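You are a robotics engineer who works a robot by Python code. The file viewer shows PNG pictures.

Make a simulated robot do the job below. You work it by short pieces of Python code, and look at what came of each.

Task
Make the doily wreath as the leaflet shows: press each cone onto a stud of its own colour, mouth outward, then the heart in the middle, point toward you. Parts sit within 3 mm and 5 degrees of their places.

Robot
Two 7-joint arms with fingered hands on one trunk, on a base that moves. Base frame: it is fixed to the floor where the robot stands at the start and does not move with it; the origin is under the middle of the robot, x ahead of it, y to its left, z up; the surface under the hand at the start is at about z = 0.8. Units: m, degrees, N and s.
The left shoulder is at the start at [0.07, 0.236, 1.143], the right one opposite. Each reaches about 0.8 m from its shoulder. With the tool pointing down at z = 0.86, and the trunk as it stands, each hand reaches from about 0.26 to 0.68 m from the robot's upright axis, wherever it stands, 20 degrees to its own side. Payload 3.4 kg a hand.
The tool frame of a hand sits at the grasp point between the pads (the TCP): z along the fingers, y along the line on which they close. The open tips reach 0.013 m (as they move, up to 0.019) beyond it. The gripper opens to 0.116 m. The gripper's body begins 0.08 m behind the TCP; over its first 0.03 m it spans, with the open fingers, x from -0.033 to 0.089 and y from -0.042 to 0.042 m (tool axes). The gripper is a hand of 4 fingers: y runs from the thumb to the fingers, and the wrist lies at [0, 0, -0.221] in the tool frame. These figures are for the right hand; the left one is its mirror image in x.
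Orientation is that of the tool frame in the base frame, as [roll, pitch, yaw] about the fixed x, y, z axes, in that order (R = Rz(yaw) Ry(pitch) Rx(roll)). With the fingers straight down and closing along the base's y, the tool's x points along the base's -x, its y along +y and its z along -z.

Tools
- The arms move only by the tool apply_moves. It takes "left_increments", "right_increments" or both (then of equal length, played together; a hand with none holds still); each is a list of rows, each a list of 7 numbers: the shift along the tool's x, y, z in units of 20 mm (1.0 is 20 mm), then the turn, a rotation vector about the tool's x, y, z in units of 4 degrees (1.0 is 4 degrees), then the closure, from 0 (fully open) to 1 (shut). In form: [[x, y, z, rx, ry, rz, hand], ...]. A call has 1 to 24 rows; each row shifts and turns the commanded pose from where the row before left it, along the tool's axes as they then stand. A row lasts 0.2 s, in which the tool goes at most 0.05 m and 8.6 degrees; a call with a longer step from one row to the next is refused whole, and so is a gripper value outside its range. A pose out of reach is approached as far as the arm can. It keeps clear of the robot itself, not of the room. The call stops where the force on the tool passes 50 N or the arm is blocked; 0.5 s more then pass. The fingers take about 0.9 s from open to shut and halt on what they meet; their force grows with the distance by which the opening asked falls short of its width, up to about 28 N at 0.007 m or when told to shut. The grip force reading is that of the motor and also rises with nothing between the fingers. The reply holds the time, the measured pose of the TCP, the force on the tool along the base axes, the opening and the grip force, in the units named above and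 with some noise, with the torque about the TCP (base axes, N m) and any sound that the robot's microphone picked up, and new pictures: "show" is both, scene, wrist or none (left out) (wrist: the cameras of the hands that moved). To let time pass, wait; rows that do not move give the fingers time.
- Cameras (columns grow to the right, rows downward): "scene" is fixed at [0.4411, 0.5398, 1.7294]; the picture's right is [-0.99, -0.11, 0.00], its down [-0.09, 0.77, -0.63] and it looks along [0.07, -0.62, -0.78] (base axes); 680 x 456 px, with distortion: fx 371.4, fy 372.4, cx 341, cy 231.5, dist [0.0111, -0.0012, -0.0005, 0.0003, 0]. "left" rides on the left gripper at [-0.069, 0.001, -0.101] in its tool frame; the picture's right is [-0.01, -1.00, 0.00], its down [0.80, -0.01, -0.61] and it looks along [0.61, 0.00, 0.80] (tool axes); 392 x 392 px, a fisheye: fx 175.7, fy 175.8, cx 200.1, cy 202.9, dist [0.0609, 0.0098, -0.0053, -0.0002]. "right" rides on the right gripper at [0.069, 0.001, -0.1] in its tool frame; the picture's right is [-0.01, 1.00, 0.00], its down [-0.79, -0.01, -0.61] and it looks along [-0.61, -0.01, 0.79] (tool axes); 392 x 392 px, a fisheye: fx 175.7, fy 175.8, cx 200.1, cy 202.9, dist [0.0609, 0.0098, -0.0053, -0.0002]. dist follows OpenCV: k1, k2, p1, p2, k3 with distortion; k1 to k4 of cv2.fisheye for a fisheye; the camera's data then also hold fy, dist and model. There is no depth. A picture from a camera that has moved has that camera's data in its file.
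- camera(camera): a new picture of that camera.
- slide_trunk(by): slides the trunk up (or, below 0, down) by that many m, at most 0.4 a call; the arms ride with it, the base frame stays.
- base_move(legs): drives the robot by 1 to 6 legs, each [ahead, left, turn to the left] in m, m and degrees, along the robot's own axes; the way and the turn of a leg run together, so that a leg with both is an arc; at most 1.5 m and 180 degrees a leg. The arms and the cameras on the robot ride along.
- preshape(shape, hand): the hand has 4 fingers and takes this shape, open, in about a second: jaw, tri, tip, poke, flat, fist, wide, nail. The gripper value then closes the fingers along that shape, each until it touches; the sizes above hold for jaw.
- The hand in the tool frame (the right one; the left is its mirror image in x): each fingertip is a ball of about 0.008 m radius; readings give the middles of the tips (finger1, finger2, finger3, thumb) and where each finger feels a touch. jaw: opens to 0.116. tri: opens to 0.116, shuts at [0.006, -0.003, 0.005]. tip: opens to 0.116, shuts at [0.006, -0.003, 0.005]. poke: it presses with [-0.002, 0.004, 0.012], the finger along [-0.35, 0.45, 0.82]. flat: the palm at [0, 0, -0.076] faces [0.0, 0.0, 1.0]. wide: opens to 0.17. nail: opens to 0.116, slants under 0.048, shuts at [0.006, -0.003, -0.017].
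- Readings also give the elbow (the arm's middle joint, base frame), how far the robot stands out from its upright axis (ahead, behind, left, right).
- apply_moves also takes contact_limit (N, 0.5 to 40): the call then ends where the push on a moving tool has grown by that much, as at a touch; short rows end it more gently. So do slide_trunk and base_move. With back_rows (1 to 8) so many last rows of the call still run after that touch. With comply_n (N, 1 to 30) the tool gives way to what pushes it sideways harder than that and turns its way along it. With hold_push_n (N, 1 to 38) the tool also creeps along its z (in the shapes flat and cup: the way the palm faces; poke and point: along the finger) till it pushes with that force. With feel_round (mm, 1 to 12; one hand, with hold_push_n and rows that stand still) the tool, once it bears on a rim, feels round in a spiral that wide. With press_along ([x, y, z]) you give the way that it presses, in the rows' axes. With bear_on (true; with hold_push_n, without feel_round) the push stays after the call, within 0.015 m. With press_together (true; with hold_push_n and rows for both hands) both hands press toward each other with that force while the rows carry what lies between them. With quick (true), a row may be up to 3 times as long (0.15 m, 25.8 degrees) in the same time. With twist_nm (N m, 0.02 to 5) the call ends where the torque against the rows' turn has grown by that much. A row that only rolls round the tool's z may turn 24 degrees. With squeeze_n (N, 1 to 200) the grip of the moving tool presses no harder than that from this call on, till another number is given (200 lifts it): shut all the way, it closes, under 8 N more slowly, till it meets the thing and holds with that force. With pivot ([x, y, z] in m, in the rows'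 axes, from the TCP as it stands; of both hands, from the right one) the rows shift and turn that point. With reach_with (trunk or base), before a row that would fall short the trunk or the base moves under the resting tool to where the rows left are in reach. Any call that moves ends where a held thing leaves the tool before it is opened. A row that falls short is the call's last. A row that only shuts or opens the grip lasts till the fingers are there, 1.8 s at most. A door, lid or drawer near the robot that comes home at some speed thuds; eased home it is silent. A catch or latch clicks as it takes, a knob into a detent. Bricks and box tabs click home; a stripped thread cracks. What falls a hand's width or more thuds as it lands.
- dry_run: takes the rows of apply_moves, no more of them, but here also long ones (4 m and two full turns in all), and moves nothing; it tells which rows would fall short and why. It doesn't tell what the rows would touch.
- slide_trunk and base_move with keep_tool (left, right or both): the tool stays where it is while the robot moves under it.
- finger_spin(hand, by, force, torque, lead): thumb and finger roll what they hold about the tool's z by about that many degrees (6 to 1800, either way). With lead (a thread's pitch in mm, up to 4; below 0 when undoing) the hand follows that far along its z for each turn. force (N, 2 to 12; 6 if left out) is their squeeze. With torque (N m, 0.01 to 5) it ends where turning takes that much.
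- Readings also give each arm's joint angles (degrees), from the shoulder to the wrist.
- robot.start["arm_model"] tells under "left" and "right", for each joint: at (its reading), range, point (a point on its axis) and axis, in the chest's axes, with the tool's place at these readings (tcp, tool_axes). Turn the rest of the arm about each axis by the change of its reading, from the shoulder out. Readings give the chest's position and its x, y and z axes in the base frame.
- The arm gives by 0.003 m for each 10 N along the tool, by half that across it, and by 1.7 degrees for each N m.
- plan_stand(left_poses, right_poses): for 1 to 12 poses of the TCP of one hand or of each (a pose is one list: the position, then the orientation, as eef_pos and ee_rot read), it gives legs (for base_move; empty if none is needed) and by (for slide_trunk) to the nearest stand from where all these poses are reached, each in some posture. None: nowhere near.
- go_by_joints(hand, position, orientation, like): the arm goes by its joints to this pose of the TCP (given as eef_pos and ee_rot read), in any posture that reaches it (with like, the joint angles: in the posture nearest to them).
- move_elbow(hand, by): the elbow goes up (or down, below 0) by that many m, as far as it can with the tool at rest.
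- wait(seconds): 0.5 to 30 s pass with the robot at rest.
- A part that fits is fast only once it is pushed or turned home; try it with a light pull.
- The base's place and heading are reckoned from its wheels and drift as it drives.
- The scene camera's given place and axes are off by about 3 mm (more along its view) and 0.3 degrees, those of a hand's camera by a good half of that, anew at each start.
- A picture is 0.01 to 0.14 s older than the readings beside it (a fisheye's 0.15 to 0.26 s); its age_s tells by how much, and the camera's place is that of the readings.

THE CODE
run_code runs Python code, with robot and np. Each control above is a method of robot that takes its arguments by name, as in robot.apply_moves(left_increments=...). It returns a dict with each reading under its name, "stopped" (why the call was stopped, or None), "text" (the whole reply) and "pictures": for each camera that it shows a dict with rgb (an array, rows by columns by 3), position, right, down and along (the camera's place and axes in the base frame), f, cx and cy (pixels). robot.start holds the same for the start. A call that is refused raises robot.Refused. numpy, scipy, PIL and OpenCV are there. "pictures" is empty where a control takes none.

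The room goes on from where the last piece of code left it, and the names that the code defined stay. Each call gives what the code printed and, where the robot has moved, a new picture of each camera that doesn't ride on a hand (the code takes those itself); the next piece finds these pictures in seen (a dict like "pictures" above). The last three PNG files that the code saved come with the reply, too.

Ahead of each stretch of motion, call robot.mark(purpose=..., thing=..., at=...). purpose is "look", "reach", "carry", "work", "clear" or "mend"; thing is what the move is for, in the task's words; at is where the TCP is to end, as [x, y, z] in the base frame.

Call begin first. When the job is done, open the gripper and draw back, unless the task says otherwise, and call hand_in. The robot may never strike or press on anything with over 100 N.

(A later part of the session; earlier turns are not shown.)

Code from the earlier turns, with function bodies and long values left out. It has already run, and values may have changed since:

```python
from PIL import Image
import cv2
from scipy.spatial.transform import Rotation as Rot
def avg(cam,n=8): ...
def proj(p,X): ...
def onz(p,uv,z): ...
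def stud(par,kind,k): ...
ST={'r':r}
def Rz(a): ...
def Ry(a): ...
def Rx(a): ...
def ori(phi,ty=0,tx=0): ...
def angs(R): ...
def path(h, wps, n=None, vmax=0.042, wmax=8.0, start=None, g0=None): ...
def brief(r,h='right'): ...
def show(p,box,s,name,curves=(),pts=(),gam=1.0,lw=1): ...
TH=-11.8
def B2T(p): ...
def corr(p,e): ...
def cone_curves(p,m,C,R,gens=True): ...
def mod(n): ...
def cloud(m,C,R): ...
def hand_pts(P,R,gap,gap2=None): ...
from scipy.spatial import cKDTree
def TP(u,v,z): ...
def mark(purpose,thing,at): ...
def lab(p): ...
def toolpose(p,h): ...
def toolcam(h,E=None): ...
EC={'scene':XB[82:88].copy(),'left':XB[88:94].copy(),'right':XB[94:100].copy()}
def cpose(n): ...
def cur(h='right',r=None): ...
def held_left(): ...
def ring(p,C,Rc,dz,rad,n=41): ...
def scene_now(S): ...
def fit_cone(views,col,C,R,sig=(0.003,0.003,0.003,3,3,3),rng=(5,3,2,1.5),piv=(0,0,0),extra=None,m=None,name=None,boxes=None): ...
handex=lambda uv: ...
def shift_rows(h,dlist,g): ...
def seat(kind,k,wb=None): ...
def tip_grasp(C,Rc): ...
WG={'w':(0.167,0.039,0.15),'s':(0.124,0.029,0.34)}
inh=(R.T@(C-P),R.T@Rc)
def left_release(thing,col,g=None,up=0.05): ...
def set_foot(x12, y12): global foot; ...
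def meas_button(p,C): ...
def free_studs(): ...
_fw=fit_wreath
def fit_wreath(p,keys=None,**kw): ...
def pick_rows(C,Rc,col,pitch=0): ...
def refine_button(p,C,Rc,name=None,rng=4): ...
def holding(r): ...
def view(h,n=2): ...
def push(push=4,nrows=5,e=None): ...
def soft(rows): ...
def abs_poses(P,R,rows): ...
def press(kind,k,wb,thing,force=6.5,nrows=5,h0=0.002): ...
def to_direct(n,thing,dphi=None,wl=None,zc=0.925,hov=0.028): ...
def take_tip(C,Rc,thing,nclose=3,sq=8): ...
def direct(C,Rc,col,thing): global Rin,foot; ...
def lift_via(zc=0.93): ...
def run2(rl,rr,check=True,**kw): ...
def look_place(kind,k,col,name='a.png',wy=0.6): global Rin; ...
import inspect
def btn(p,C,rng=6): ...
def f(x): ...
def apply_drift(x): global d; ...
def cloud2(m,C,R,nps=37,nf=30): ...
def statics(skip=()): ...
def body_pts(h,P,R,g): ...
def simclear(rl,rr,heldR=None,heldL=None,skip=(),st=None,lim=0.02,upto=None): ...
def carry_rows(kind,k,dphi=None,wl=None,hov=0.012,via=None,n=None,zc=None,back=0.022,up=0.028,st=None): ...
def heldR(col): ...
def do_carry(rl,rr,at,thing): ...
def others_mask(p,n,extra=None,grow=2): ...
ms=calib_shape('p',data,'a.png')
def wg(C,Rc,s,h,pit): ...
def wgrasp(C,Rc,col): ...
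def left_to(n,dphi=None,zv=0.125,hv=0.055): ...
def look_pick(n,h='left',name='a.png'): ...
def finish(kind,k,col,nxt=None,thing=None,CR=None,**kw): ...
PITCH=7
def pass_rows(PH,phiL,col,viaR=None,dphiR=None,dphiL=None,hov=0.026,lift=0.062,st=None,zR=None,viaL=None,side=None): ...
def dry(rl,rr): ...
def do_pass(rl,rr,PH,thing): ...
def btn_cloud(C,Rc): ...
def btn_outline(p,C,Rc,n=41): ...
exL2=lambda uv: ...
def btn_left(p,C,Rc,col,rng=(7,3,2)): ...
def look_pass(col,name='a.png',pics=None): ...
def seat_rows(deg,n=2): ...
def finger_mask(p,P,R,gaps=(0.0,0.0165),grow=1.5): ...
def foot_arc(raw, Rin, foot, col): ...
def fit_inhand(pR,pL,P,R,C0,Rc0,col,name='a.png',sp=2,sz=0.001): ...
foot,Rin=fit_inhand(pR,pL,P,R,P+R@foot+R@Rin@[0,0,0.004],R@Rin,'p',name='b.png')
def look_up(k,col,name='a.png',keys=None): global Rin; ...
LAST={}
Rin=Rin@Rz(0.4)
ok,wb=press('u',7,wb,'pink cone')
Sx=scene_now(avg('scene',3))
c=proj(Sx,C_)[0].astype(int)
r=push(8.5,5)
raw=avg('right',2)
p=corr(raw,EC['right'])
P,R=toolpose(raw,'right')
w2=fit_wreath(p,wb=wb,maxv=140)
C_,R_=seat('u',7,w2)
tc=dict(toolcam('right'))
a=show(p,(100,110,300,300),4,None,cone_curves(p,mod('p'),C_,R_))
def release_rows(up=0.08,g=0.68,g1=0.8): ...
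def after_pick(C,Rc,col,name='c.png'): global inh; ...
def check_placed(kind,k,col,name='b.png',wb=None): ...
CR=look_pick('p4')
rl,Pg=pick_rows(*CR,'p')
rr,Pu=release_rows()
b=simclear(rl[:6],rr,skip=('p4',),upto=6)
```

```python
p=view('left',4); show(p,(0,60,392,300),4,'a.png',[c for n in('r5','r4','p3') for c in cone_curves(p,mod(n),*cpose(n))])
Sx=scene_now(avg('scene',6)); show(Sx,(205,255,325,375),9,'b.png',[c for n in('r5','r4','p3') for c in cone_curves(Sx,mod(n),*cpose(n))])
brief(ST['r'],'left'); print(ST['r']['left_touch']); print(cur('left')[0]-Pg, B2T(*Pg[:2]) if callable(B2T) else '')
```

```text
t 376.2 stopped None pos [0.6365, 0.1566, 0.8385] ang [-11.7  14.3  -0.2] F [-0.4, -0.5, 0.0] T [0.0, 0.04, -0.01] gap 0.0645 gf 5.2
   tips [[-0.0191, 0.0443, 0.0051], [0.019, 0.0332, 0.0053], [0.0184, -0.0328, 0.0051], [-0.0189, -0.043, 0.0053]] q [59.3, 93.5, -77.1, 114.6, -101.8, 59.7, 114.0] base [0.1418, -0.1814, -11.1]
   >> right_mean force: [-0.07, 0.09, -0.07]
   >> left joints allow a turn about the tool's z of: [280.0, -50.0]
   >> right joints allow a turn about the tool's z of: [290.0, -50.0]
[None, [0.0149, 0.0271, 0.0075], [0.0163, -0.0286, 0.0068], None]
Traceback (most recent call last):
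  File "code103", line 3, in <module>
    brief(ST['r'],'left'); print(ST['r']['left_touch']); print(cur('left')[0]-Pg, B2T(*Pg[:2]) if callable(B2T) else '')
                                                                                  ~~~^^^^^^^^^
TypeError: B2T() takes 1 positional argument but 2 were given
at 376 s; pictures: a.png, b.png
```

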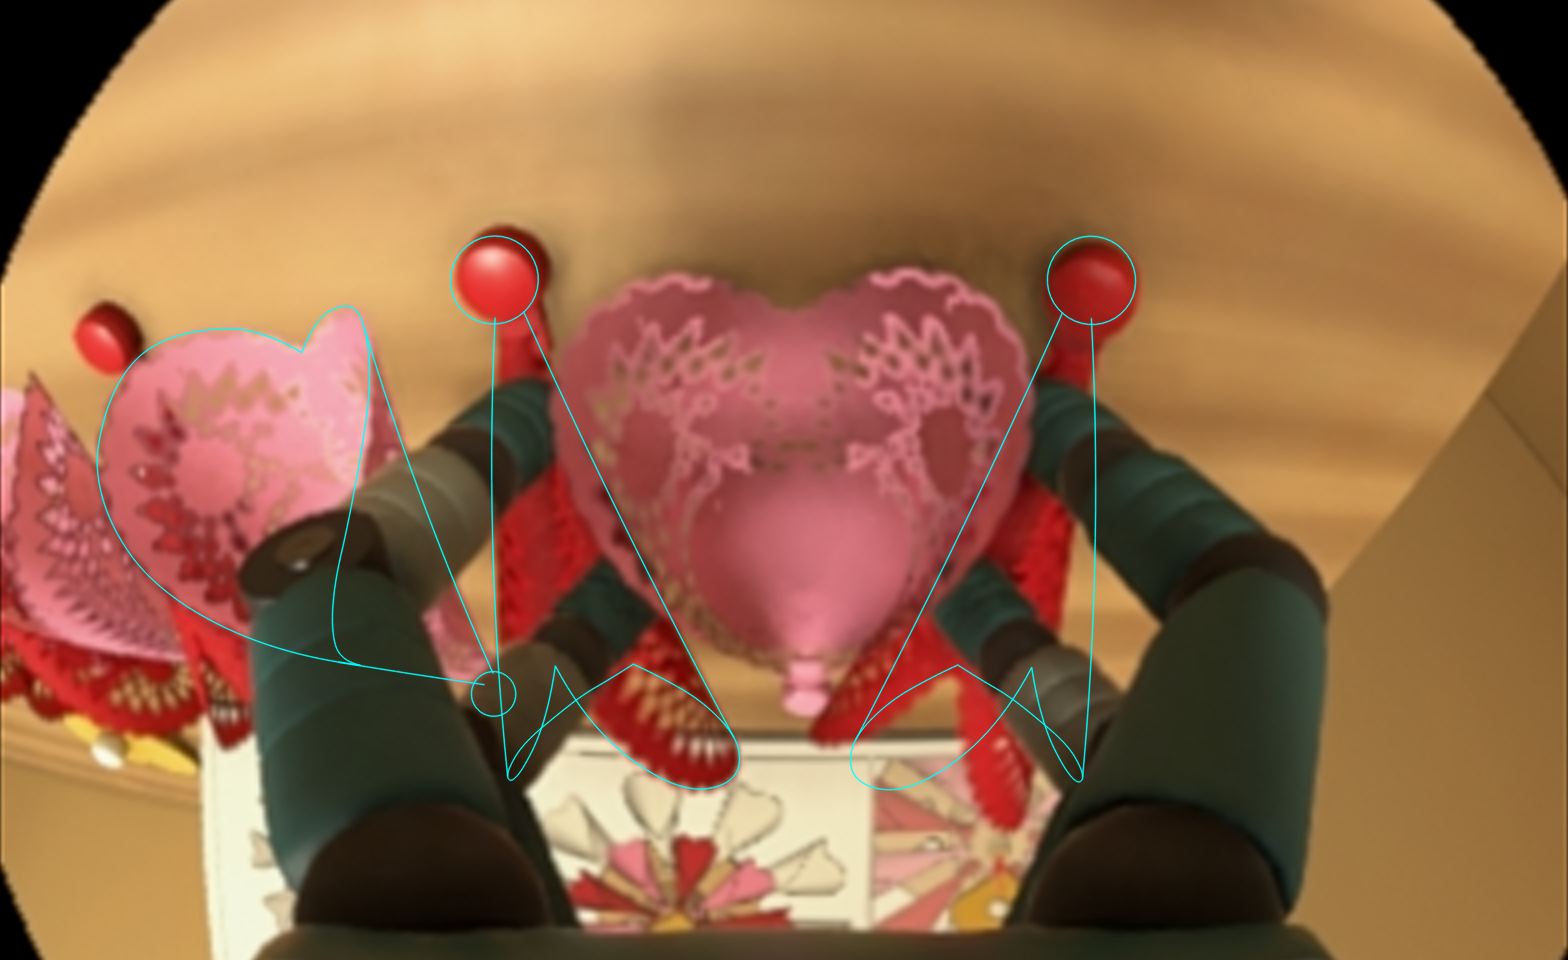

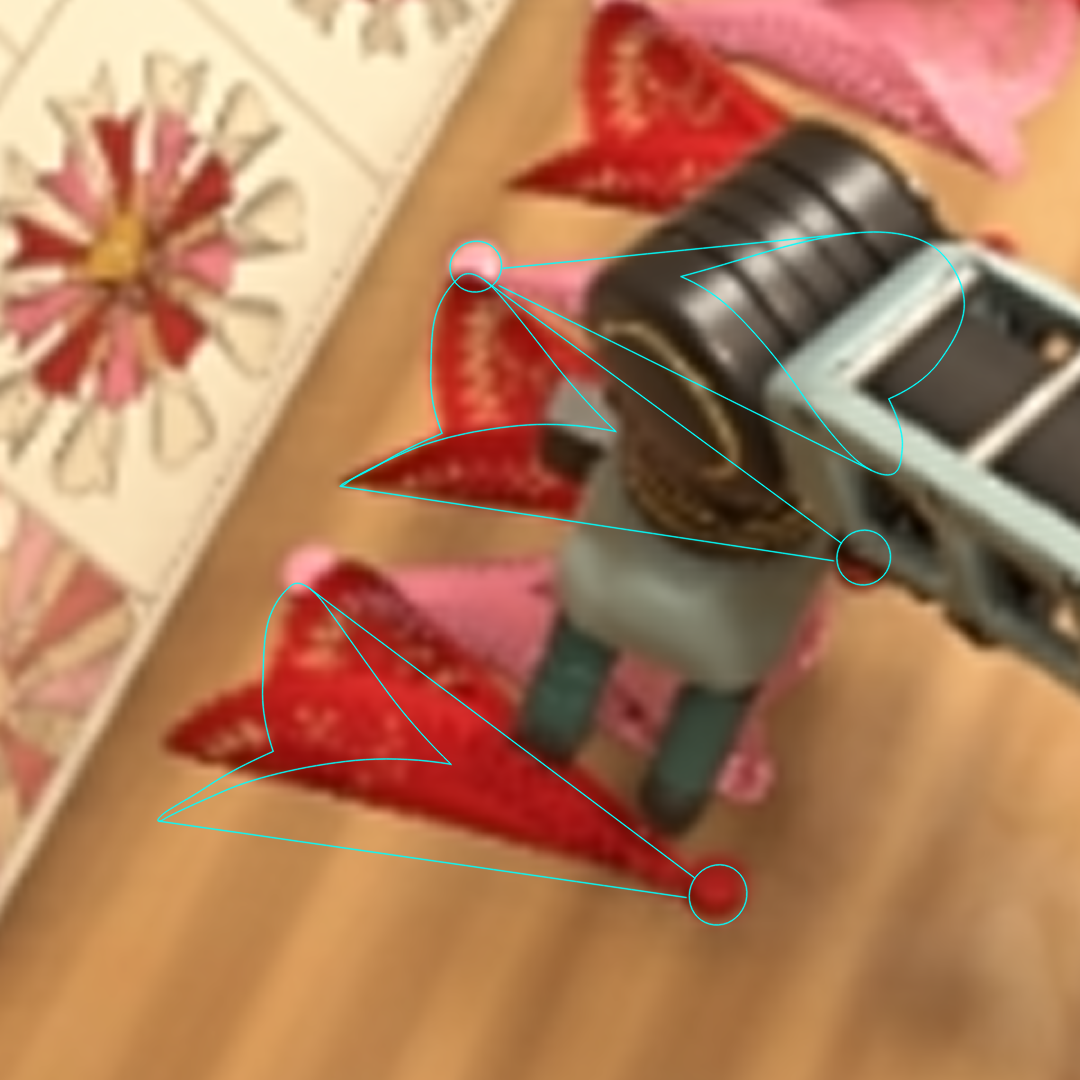

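```python
def redness(p):
    L=lab(p); q=dict(p); v=(L[...,1]+0.3*L[...,2])/(L[...,0]+16)*100; v=np.where(L[...,2]>0.45*L[...,1],(L[...,1]-0.45*L[...,2])/(L[...,0]+16)*100,0)
    q['_cnr']=v[...,None].astype(np.float32); q['_cnrid']=id(q['rgb']); return q
C5,R5=cpose('r5'); ax=np.array([1,0,0.0])
P,R=cur('left'); fm=finger_mask(p,P,R,gaps=(0.05,0.07),grow=2); fs=finger_mask(Sx,P,R,gaps=(0.05,0.07),grow=3)
pk=proj(p,cloud2(ms,*held_left())); hull=cv2.convexHull(pk.astype(np.float32))
inpink=lambda uv:np.array([cv2.pointPolygonTest(hull,(float(a),float(b)),True)>-3 for a,b in uv])
for roll0 in(20,):
    R5b=R5@Rx(roll0)@Rz(0); 
    Cn,Rn=fit_cone([(redness(Sx),fs),(redness(p),lambda uv:fm(uv)|inpink(uv))],'r',C5,Rz(-3)@R5b,sig=(0.002,0.002,0.002,10,4,5),rng=(6,4,3,2,1.5),name='a.png')
print((Cn-C5).round(4),Rot.from_matrix(R5.T@Rn).as_euler('ZYX',degrees=True).round(1))
red=cKDTree(cloud(ms,Cn,Rn)); Cp,Rp=CR
for dz in(0,0.005,0.01,0.02,0.03,0.04,0.05):
    X,rad=hand_pts(P+[0,0,dz],R,0.05,0.071); print(dz,(red.query(cloud(ms,Cp+[0,0,dz],Rp))[0].min()*1e3).round(1),((red.query(X)[0]-rad).min()*1e3).round(1))
```

```text
fit mm [-0.   0.2  4.1] deg [8.5 0.4 2.4] grow [-0.1 -0.7] sd [0.4 0.4 0.7] [0.4 0.4 0.2] n [136, 81]
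[-0.0003 -0.0012  0.0039] [-0.6 -0.6 28.5]
0 3.1 2.5
0.005 1.9 6.2
0.01 0.6 10.2
0.02 0.3 18.5
0.03 0.3 27.1
0.04 4.9 35.8
0.05 13.0 44.6
at 376 s; pictures: a.png
```

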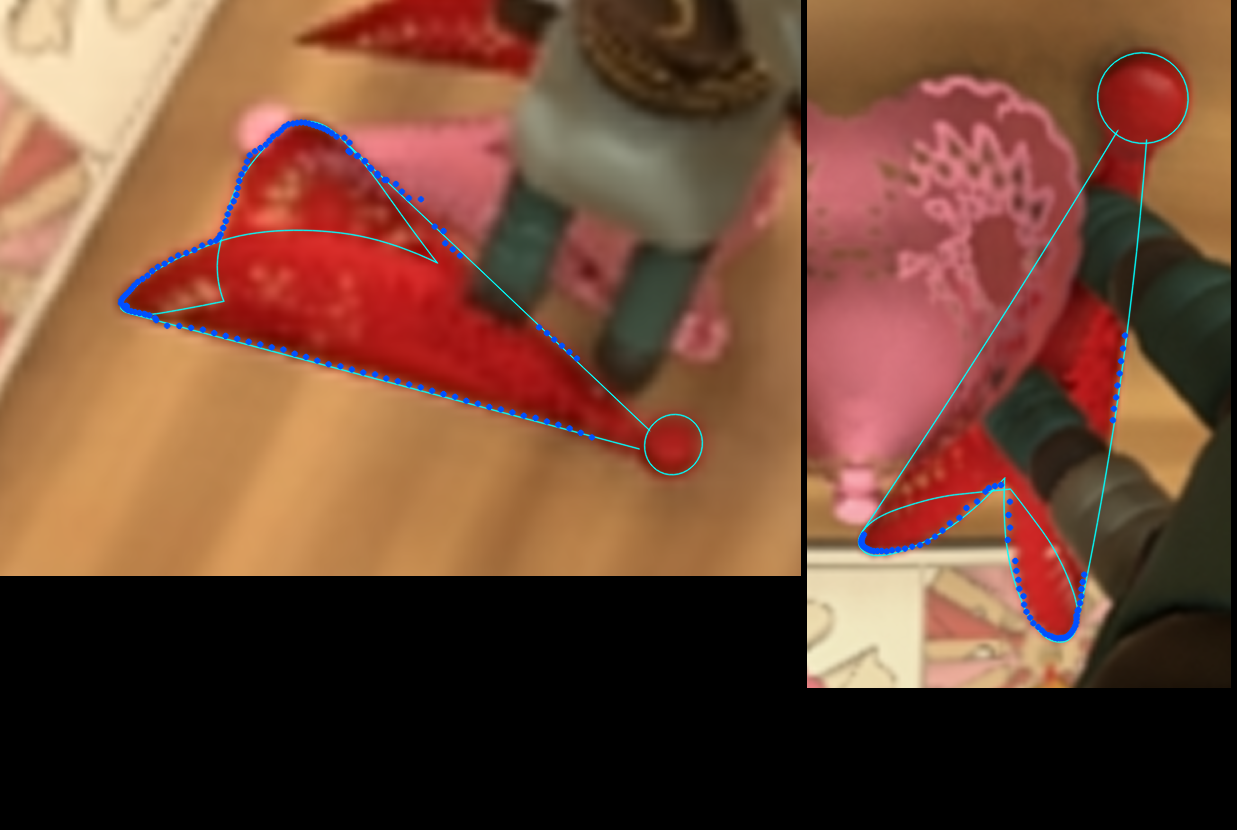

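```python
R5_ROLLED=(Cn.copy(),Rn.copy()); WG['s']=(0.125,0.0315,0.30)
_cpose0=cpose; POSE={'r5':R5_ROLLED}
def cpose(n): return (POSE[n][0].copy(),POSE[n][1].copy()) if n in POSE else _cpose0(n)
P,R=cur('left'); inh=(R.T@(CR[0]+CR[1]@[0.001,0,0]-P),R.T@CR[1])
src=inspect.getsource(pass_rows).replace("side=None):","side=None,sh=np.zeros(3)):").replace("wl=[(Pl_+[0,0,0.014],aL,1.0,0),(Pl_+[0,0,lift]+0.003*ul,aL,1.0,0)","wl=[(Pl_+[0,0,0.014]+sh,aL,1.0,0),(Pl_+[0,0,lift]+0.003*ul+sh,aL,1.0,0)")
exec(src); PASS_SRC=src
PH=TP(0.63,-0.11,0.965)
rl,rr=pass_rows(PH,TH+240,'p',sh=TP(0,-0.004,0),lift=0.066); b=simclear(rl,rr,heldL=('p',*inh))
r=do_pass(rl,rr,PH,'pink cone'); print(r['left_touch'],r['left_fingertips'])
C,C2,Rc=look_pass('p')
```

```text
nl,nr 22 8 dL,dR -120 -12
rows 24 clearances mm: {'leftcone/r5': (3, 1.3), 'left/r5': (4, 0.0), 'right/leftcone': (5, 23.7), 'leftcone/r4': (7, 1.3), 'left/right': (7, 23.7), 'left/r4': (9, 0.0), 'left/p3': (18, 0.0)}
t 383.4 qL [80.8, 26.3, -72.1, 93.3, -86.1, 96.1, 36.3] qR [92.9, 25.1, -84.5, 104.5, 96.3, -101.8, -69.7] [0.5249, 0.0802, 1.111] [0.4026, -0.5656, 1.1606] gf 5.1
[[-0.0203, 0.0352, 0.0048], [0.0153, 0.0228, 0.0059], [0.0144, -0.0242, 0.0058], [-0.0204, -0.0341, 0.0033]] [[-0.0188, 0.0416, 0.0048], [0.0193, 0.0292, 0.0034], [0.0188, -0.0293, 0.0041], [-0.0198, -0.0408, 0.0052]]
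left button [ 0.76 -2.25 -6.  ]
fit mm [ 2.4  1.1 -1.1] deg [ 0.5 -3.1 -0.8] grow [0.1] sd [0.5 0.4 0.6] [1.6 0.2 0.4] n [38]
button shift px [-4.   3.3 -0.6] e 0.11 mm [ 2.9 -3.5  0.7]
cone angles [47.7 -3.5  0.7]
at 383 s; pictures: scene, a.png, b.png, c.png
```

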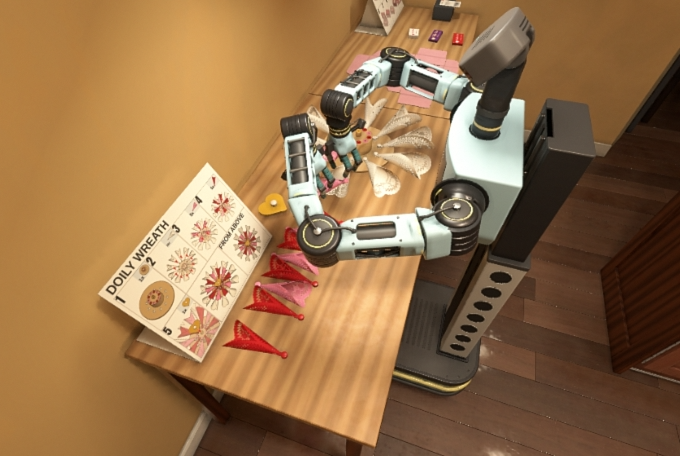

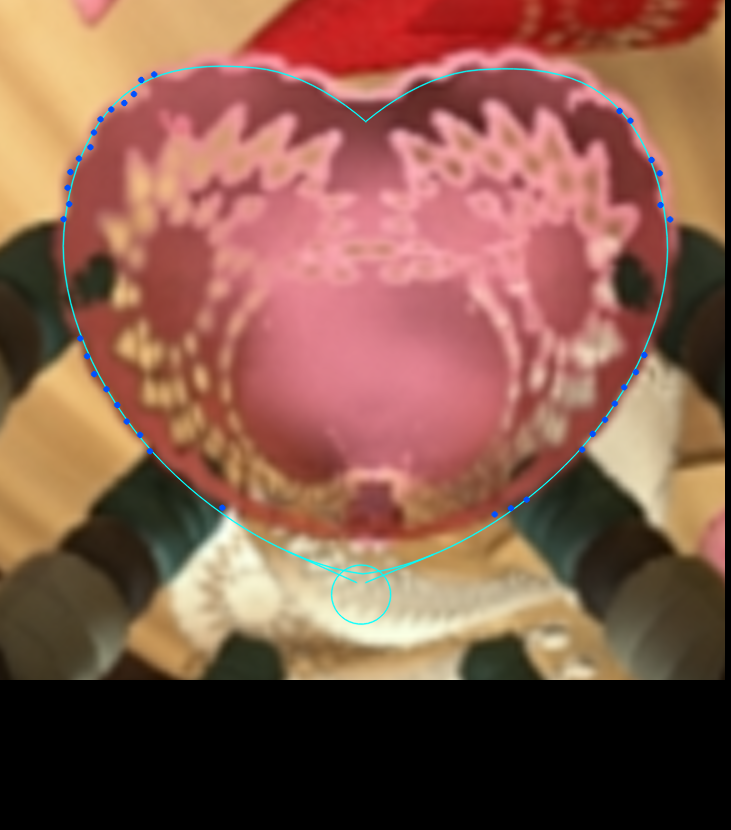

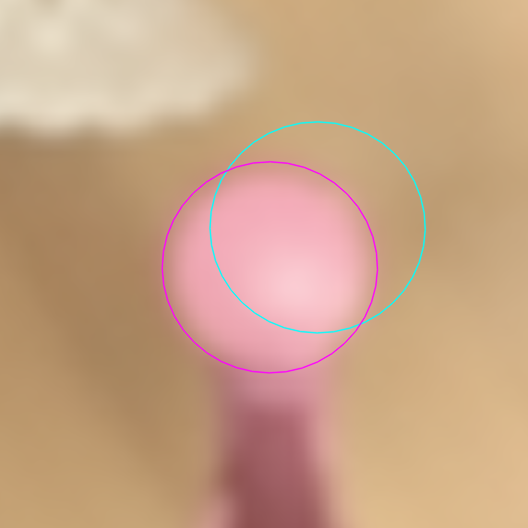

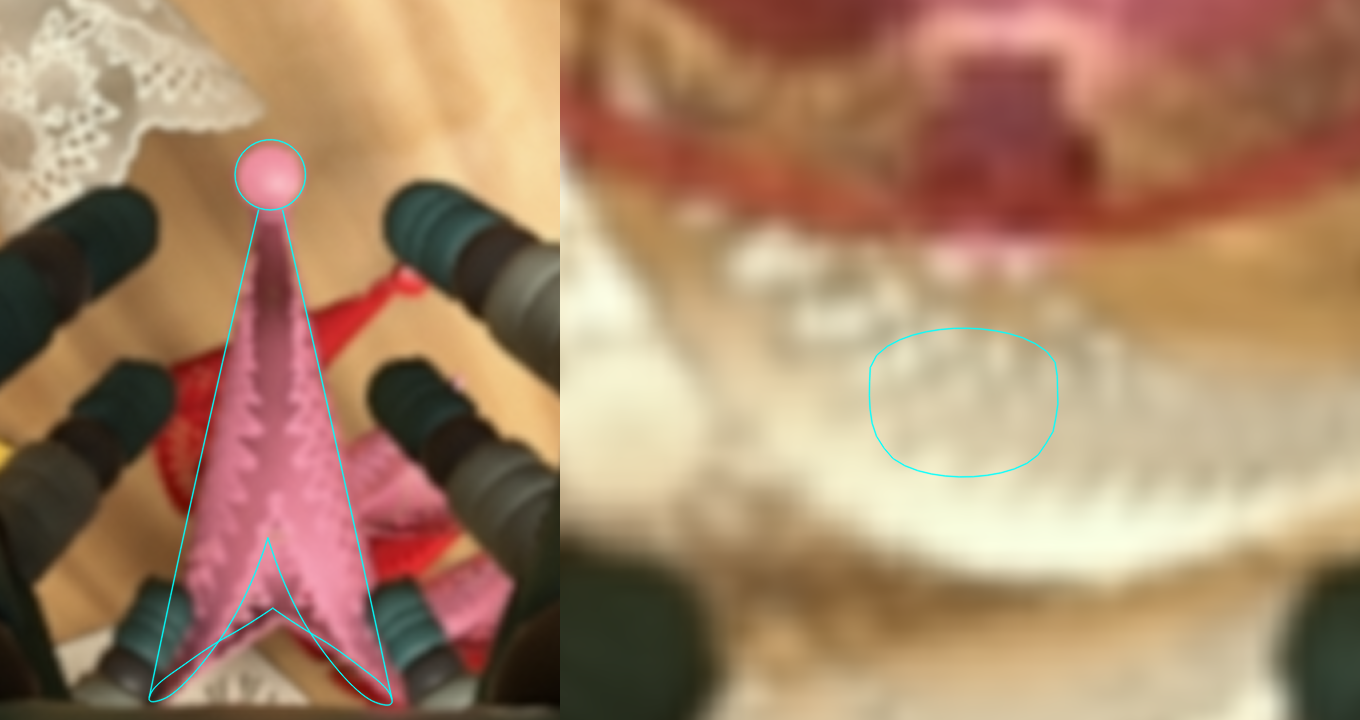

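```python
POSE.pop('r5')
pR,pL=view('right',5),view('left',5)
uL=proj(pL,C)[0]+[2.5,-13.4]; uR=proj(pR,C2+Rc@[0,0,0.003])[0]; pv=np.array([0.135,0,0.03])
Ri=Rc@Ry(-9); Ci=C2+Rc@pv-Ri@pv
exL=others_mask(pL,None,grow=1); exR=others_mask(pR,None,grow=1); fR=finger_mask(pR,*cur('right'),gaps=(0.037,0.037)); fL=finger_mask(pL,*cur('left'),gaps=(0.043,0.066),grow=-2)
ex=lambda Cn,Rn:np.r_[(proj(pL,Cn)[0]-uL)/0.5,(proj(pR,Cn+Rn@[0,0,0.003])[0]-uR)/0.3]
C3,R3=fit_cone([(pL,lambda uv:exL(uv)),(pR,lambda uv:exR(uv)|fR(uv))],'p',Ci,Ri,sig=(0.004,0.003,0.004,3,5,2),rng=(6,4,3,2,1.5),piv=pv,extra=ex,name='a.png')
print(ex(C3,R3).round(1),((C3-C2)*1e3).round(1),Rot.from_matrix(R3).as_euler('ZYX',degrees=True).round(1))
u0=uL.round().astype(int); bx=(u0[0]-25,u0[1]-25,u0[0]+25,u0[1]+20)
a=show(pR,(130,110,270,290),4,None,cone_curves(pR,ms,C3,R3)+[(btn_outline(pR,C3,R3),(255,255,0))]); b=show(pL,bx,16,None,[btn_outline(pL,C3,R3)]); Image.fromarray(np.hstack([a,b])).save('c.png')
Sx=scene_now(avg('scene',6)); show(Sx,(205,255,325,375),7,'b.png',[c for n in('r5','r4','p3') for c in cone_curves(Sx,mod(n),*cpose(n))])
```

```text
fit mm [-1.9  2.8  1.5] deg [0.6 0.9 1.5] grow [-0.6 -0.4] sd [0.2 0.2 0.2] [0.9 0.3 0.2] n [65, 33]
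[ 0.7  0.7  0.3 -1.6] [  3.1   3.3 -17.2] [ 49.1 -11.6   1.1]
at 383 s; pictures: a.png, c.png, b.png
```

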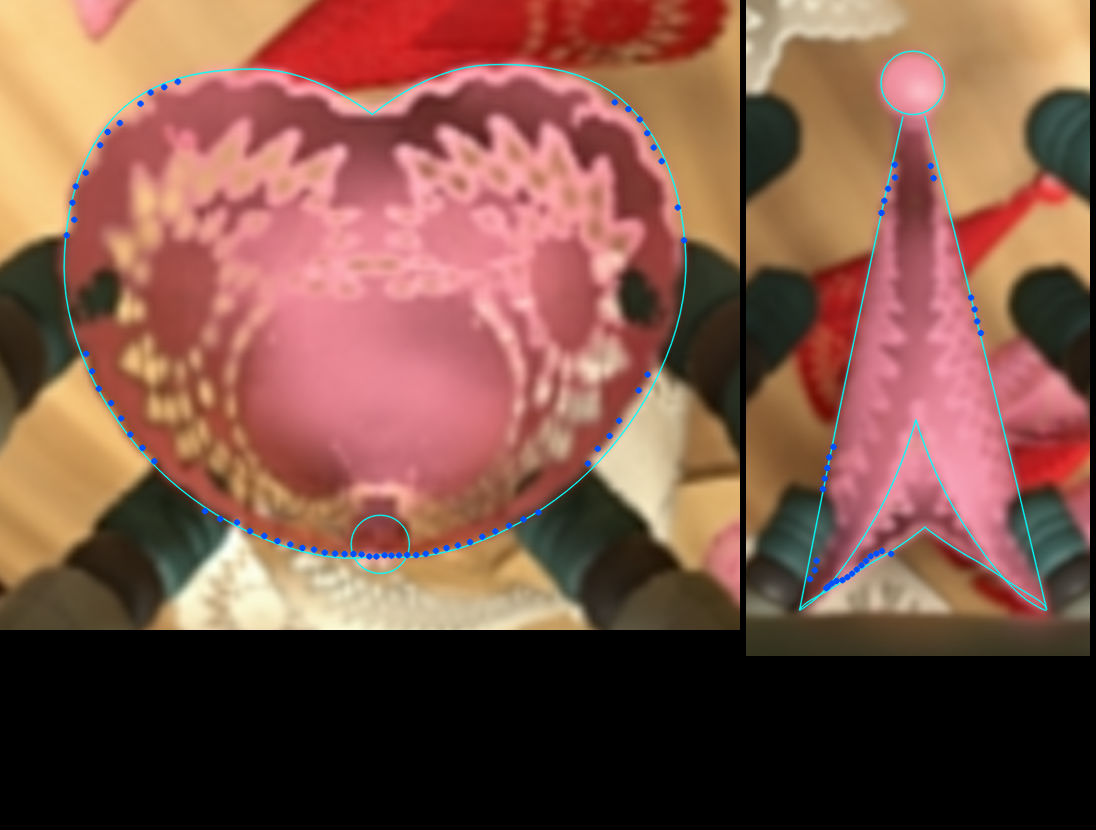

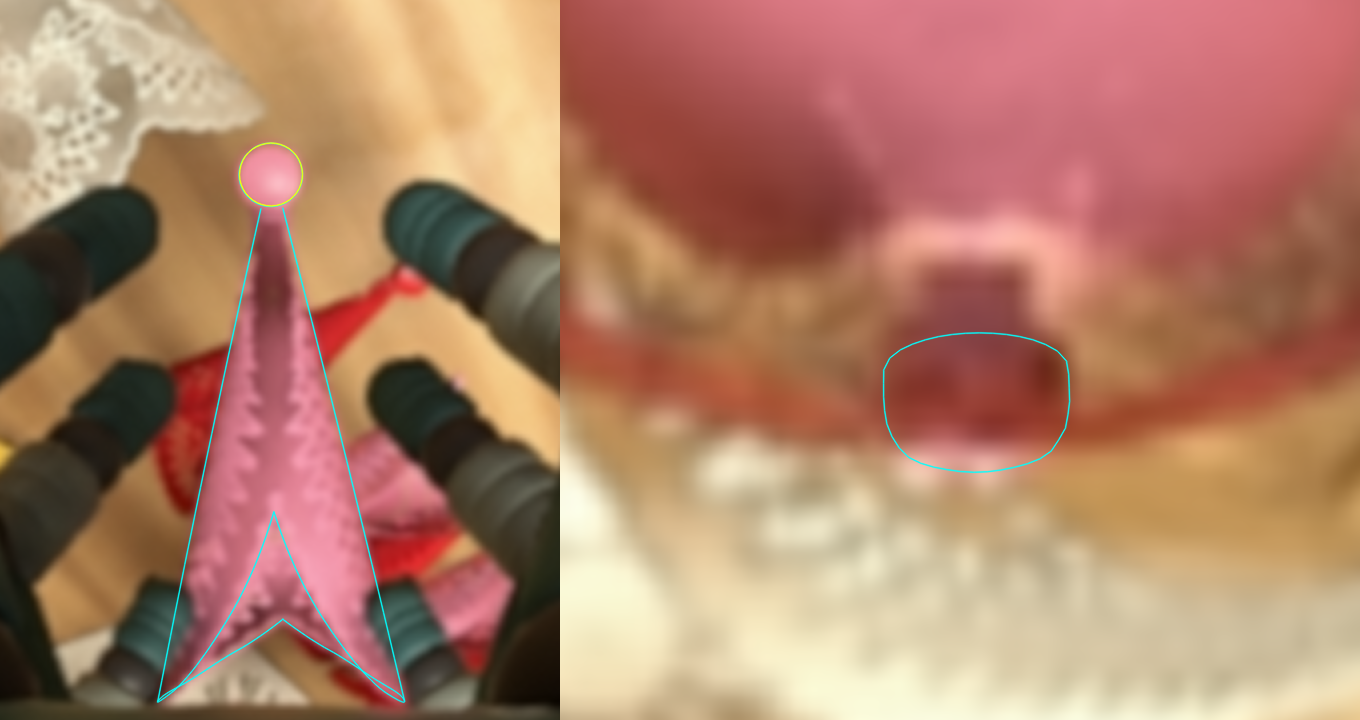

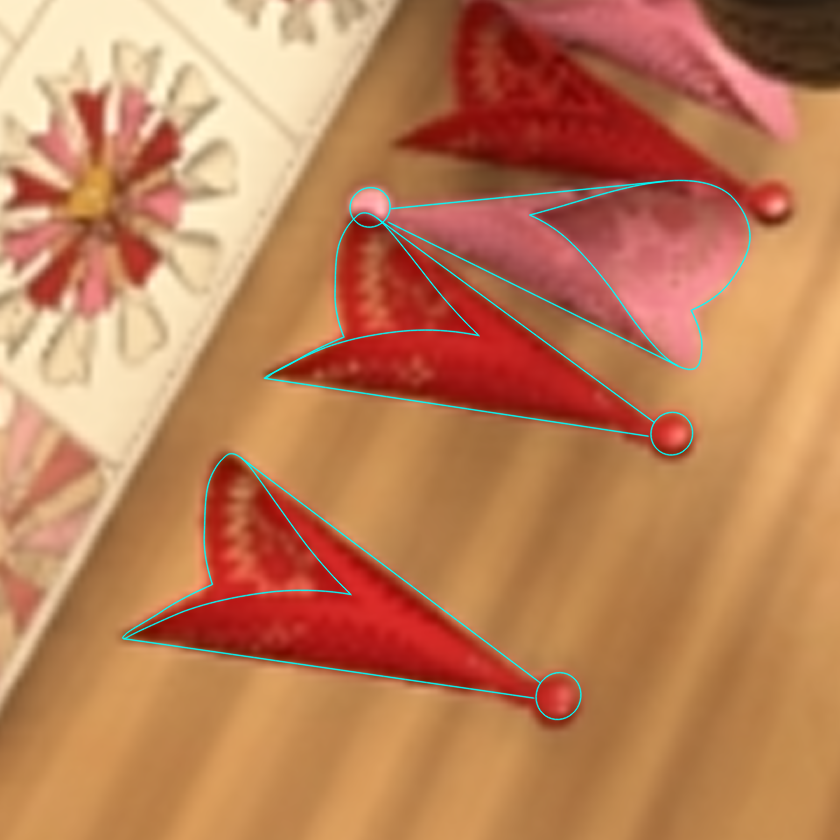

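```python
def go_tip(C,Rc,thing):
    Pt,Rt=tip_grasp(C,Rc); mark('reach',thing,Pt)
    rows=soft(path('right',[(Pt+[0,0,0.001],angs(Rt),0.70)],n=max(3,len(path('right',[(Pt,angs(Rt),0.7)],vmax=0.015,wmax=5)[0])))[0])
    return run2(None,rows)
def close_tip(C,Rc,sq=8,nclose=3):
    Pt,Rt=tip_grasp(C,Rc); P,R=cur('right'); e=R.T@(Pt-P); print('residual',(e*1e3).round(1))
    rows=[[*map(float,e/0.02*0.8),0,0,0,0.72]]+[[0,0,0,0,0,0,1.0]]*nclose
    r=run2(None,rows,check=False,squeeze_n=sq)
    P,R=cur('right'); print('off',(R.T@(P-Pt)*1e3).round(1),'gf',r['right_grip_force'],'tips',r['right_fingertips'],'touch',r.get('right_touch'),'q7',r['right_joint angles'][6],'F',r['right_contact_force'])
    return r
r=go_tip(C3,R3,'pink cone'); print(r['left_touch'],r['left_fingertips'])
pR,pL=view('right',3),view('left',3)
a=show(pR,(130,110,270,290),4,None,cone_curves(pR,ms,C3,R3)+[(btn_outline(pR,C3,R3),(255,255,0))]); b=show(pL,bx,16,None,[btn_outline(pL,C3,R3)]); Image.fromarray(np.hstack([a,b])).save('c.png')
C4=refine_button(pR,C3,R3,'b.png')
```

```text
[[-0.0191, 0.0337, 0.004], [0.0154, 0.0228, 0.0061], [0.0149, -0.0238, 0.0065], [-0.0203, -0.0339, 0.0038]] [[-0.0188, 0.0416, 0.0048], [0.0193, 0.0292, 0.0034], [0.0188, -0.0293, 0.0041], [-0.0198, -0.0408, 0.0052]]
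button shift px [ 1.7 -2.1  0.6] e 0.21 mm [-1.4  1.2 -0.4]
at 385 s; pictures: scene, c.png, b.png
```

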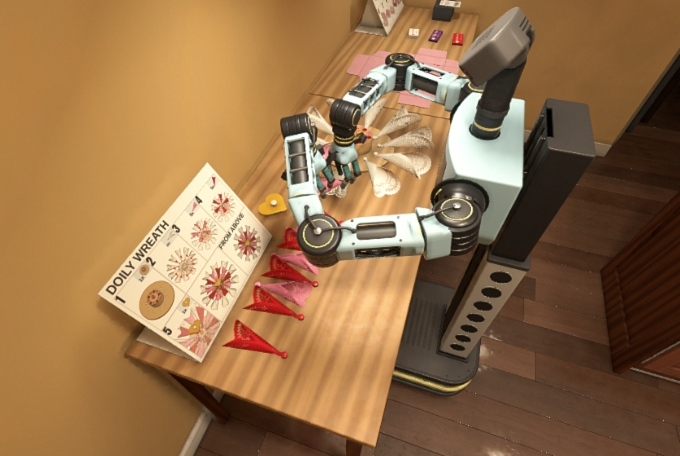

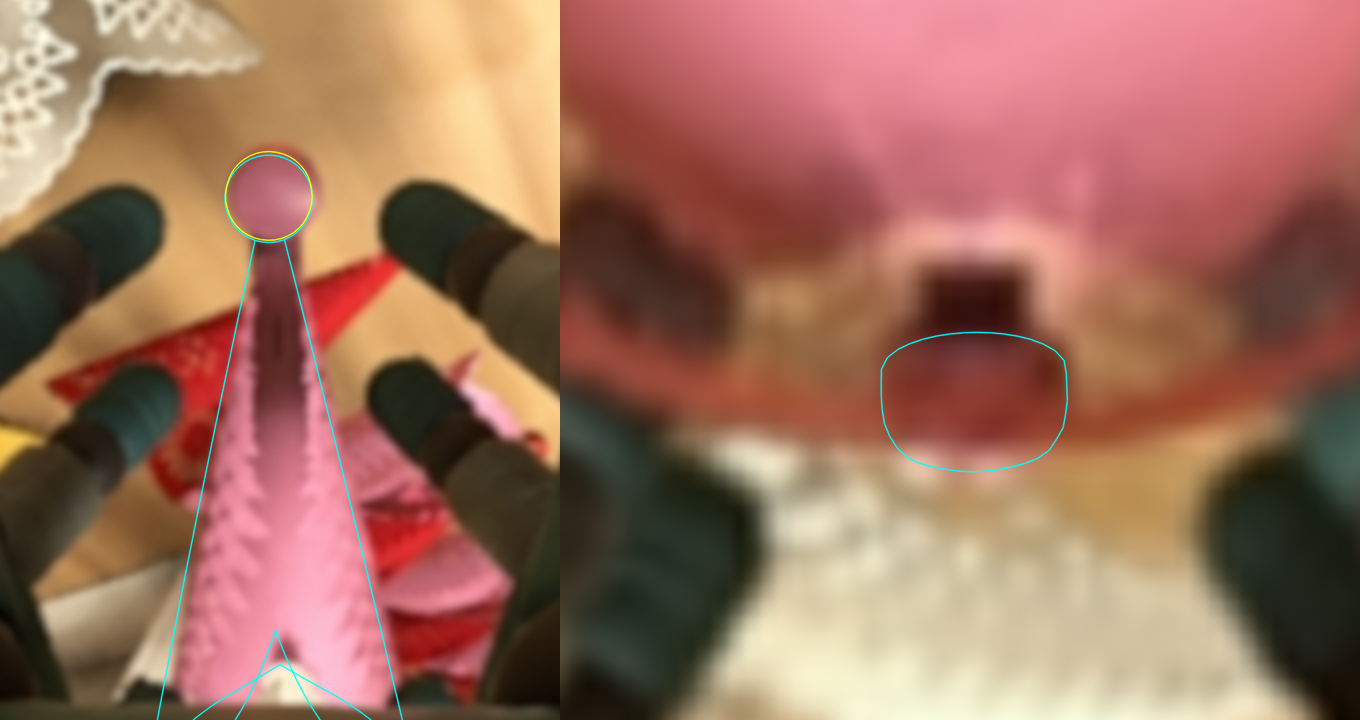

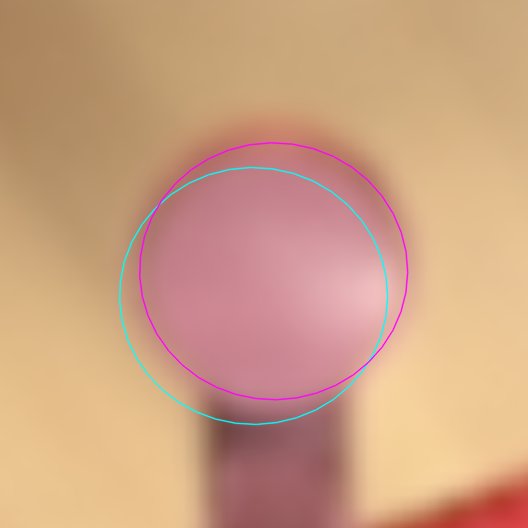

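```python
def btn_tool(raw,Rin):
    # button seen past the open fingers -> place of its foot in the tool frame is got later from set_foot
    pass
def finish_handover(col,thing,up=0.055):
    global foot,Rin
    r=left_release(thing,col,g=0.27,up=up); print(r['right_grip_force'],r.get('right_touch'))
    TR_,TL_=avg('right',2),avg('left',2); P,R=toolpose(TR_,'right'); pR,pL=corr(TR_,EC['right']),corr(TL_,EC['left'])
    t=np.array(r['right_fingertips']); yb=(t[1,1]+t[2,1])/2+0.0009
    Rin=ori(180,PITCH).T; foot=np.array([0.0185,yb,0.021])
    ft,Ri=fit_inhand(pR,pL,P,R,P+R@foot+R@Rin@[0,0,0.004],R@Rin,col,name='b.png')
    a_=angs(Ri.T); Rin=ori(a_[0],np.clip(0.5*(a_[1]+PITCH),5,9)-1.0,0.5*a_[2]).T; foot=np.array([0.0185,0.5*(ft[1]+yb),0.021]); print('used',angs(Rin.T).round(1),foot.round(4))
    tc=dict(toolcam('right')); tc['rgb']=TR_['rgb']; o=ring(tc,foot,Rin,0,0.008,121); print('foot arc now at',(((o[:,0].min()+o[:,0].max())/2-175+0.5)*12).round(),((o[:,1].min()-135+0.5)*12).round())
    Image.fromarray(np.hstack([show(tc,(175,135,220,180),12,None,gam=0.6),show(tc,(175,135,220,180),12,None,[(o,(255,255,0))],gam=0.6)])).save('c.png')
dl=R3.T@(C4-C3); C4=C3+R3@(dl*[0.5,1,0])
r=close_tip(C4,R3); assert holding(r)
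finish_handover('p','pink cone')
rl,rr,at=carry_rows('u',5,wl=left_to('p3'),zc=0.955); b=simclear(rl,rr,heldR=heldR('p')); dry(rl,rr)
```

```text
residual [-0.9  0.6  0.8]
STOPPED stopped in row 4 (right hand): the held thing left the tool; the commanded pose is now the measured one
off [-0.3 -0.7  0.5] gf 7.8 tips [[0.0182, 0.0061, 0.0016], [-0.0189, 0.0169, 0.0047], [-0.0193, -0.0162, 0.0046], [0.0186, -0.0061, 0.0031]] touch [None, [-0.0198, 0.0119, 0.0044], [-0.0203, -0.0115, 0.0047], None] q7 -70.8 F [-0.3, 0.2, 0.3]
8.1 [None, [-0.0193, 0.012, 0.0047], [-0.0205, -0.0118, 0.0043], None]
fit mm [-0.1 -0.3 -0. ] deg [ 0.1 -0.4  0.3] grow [-0.2 -0.3] sd [0.3 0.4 0.8] [1.  0.3 0.2] n [19, 75]
foot [0.0186 0.001  0.021 ] hand pitch rel. cone [179.6   7.4   0.1]
used [179.6   6.2   0.1] [0.0185 0.0011 0.021 ]
foot arc now at 278.0 142.0
rows 19 clearances mm: {'rightcone/post': (12, 12.3), 'rightcone/drum': (13, 12.7), 'right/post': (17, 12.7)}
every row is in reach
at 390 s; pictures: scene, b.png, c.png
```

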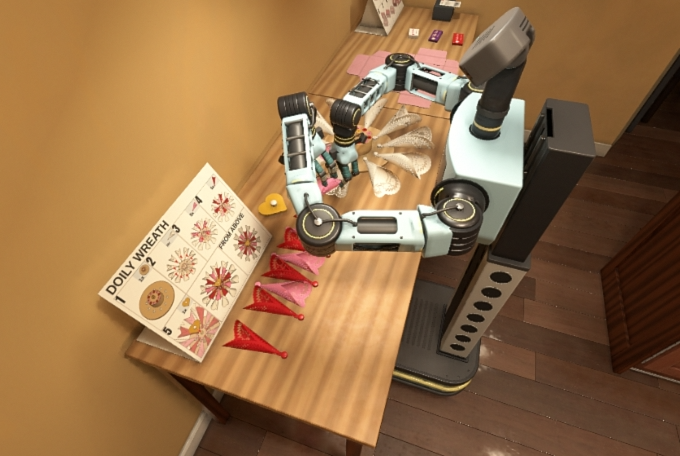

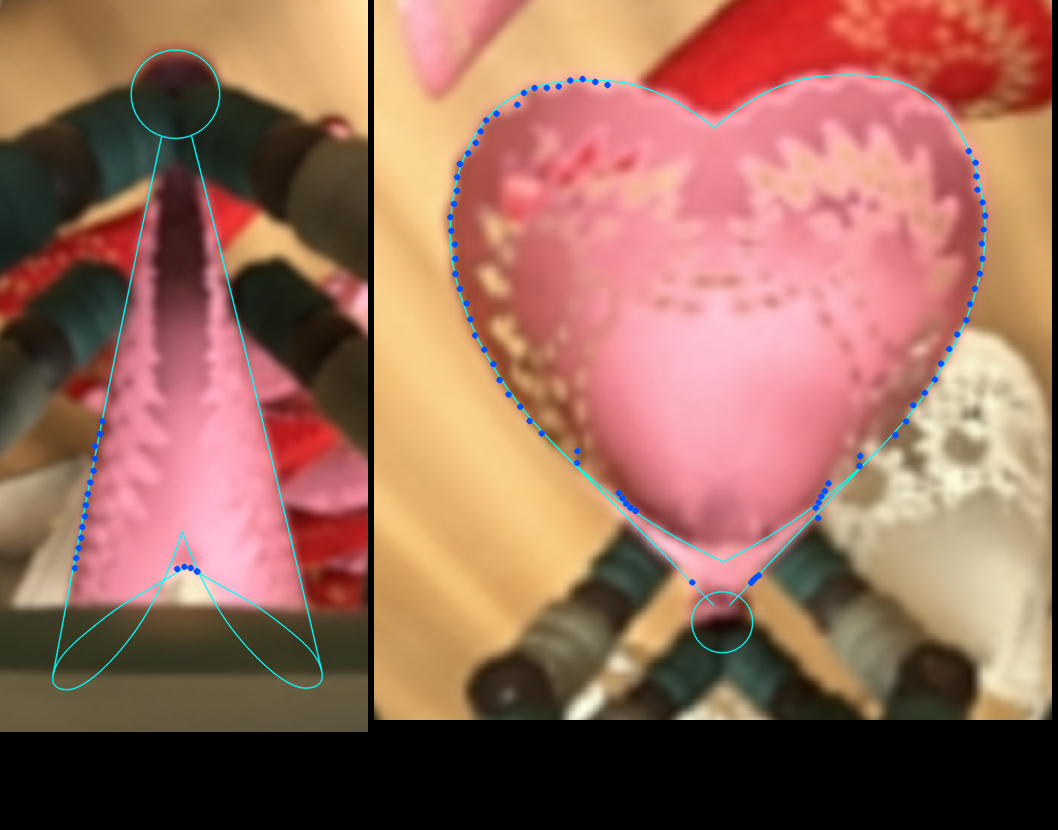

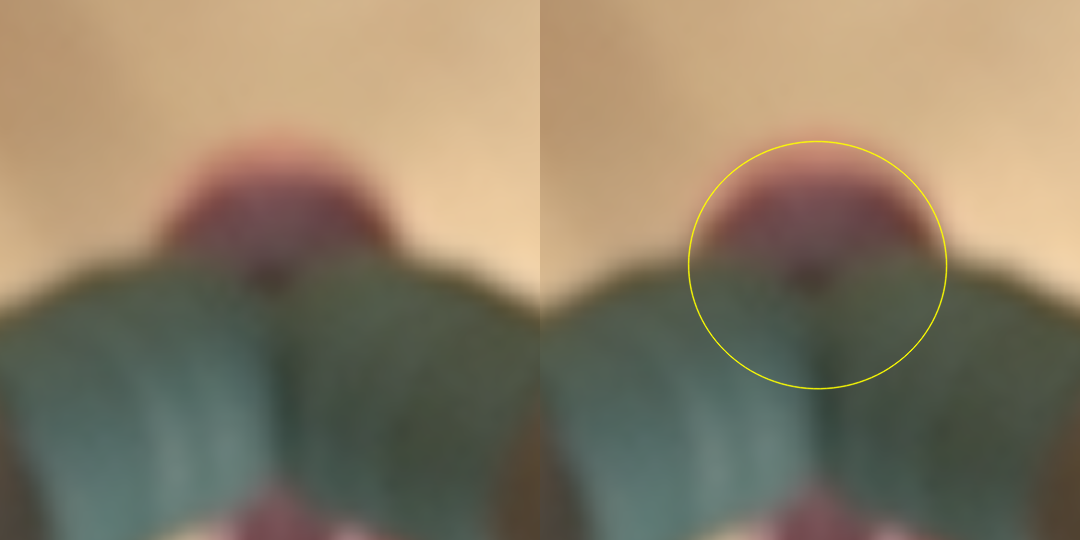

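```python
set_foot(279,138); WG['s']=(0.127,0.030,0.31)
rl,rr,at=carry_rows('u',5,wl=left_to('p3'),zc=0.955)
r=do_carry(rl,rr,at,'pink cone'); print(r['right_touch'])
wb=look_up(5,'p')
```

```text
foot [0.0187 0.0012 0.021 ]
t 394.0 qR [81.8, 59.0, -84.4, 82.8, 88.3, -93.5, -65.8] qL [64.6, 85.6, -71.1, 129.1, -105.4, 75.8, 134.1]
[None, [-0.0201, 0.0124, 0.0038], [-0.0202, -0.0113, 0.004], None]
wreath shift [ 2.73  0.14 -0.65  0.06] used ['U0', 'U1', 'U2', 'U3', 'U4', 'U6', 'U8', 'U9'] res [0.1 0.1 0.  0.1 0.  0.2 0.1 0.1]
fit mm [ 0.  -0.1  0. ] deg [-0.  -0.  -0.1] grow [-0.5] sd [0.2 0.3 0.2] [0.1 0.1 0.2] n [48]
foot-stud mm [-1.5  0.3 13.1] angle err (yaw,pitch,roll) [ 0.4 -0.  -0. ] dyaw seen -0.08
foot arc now at 279.0 138.0
at 394 s; pictures: scene, a.png
```

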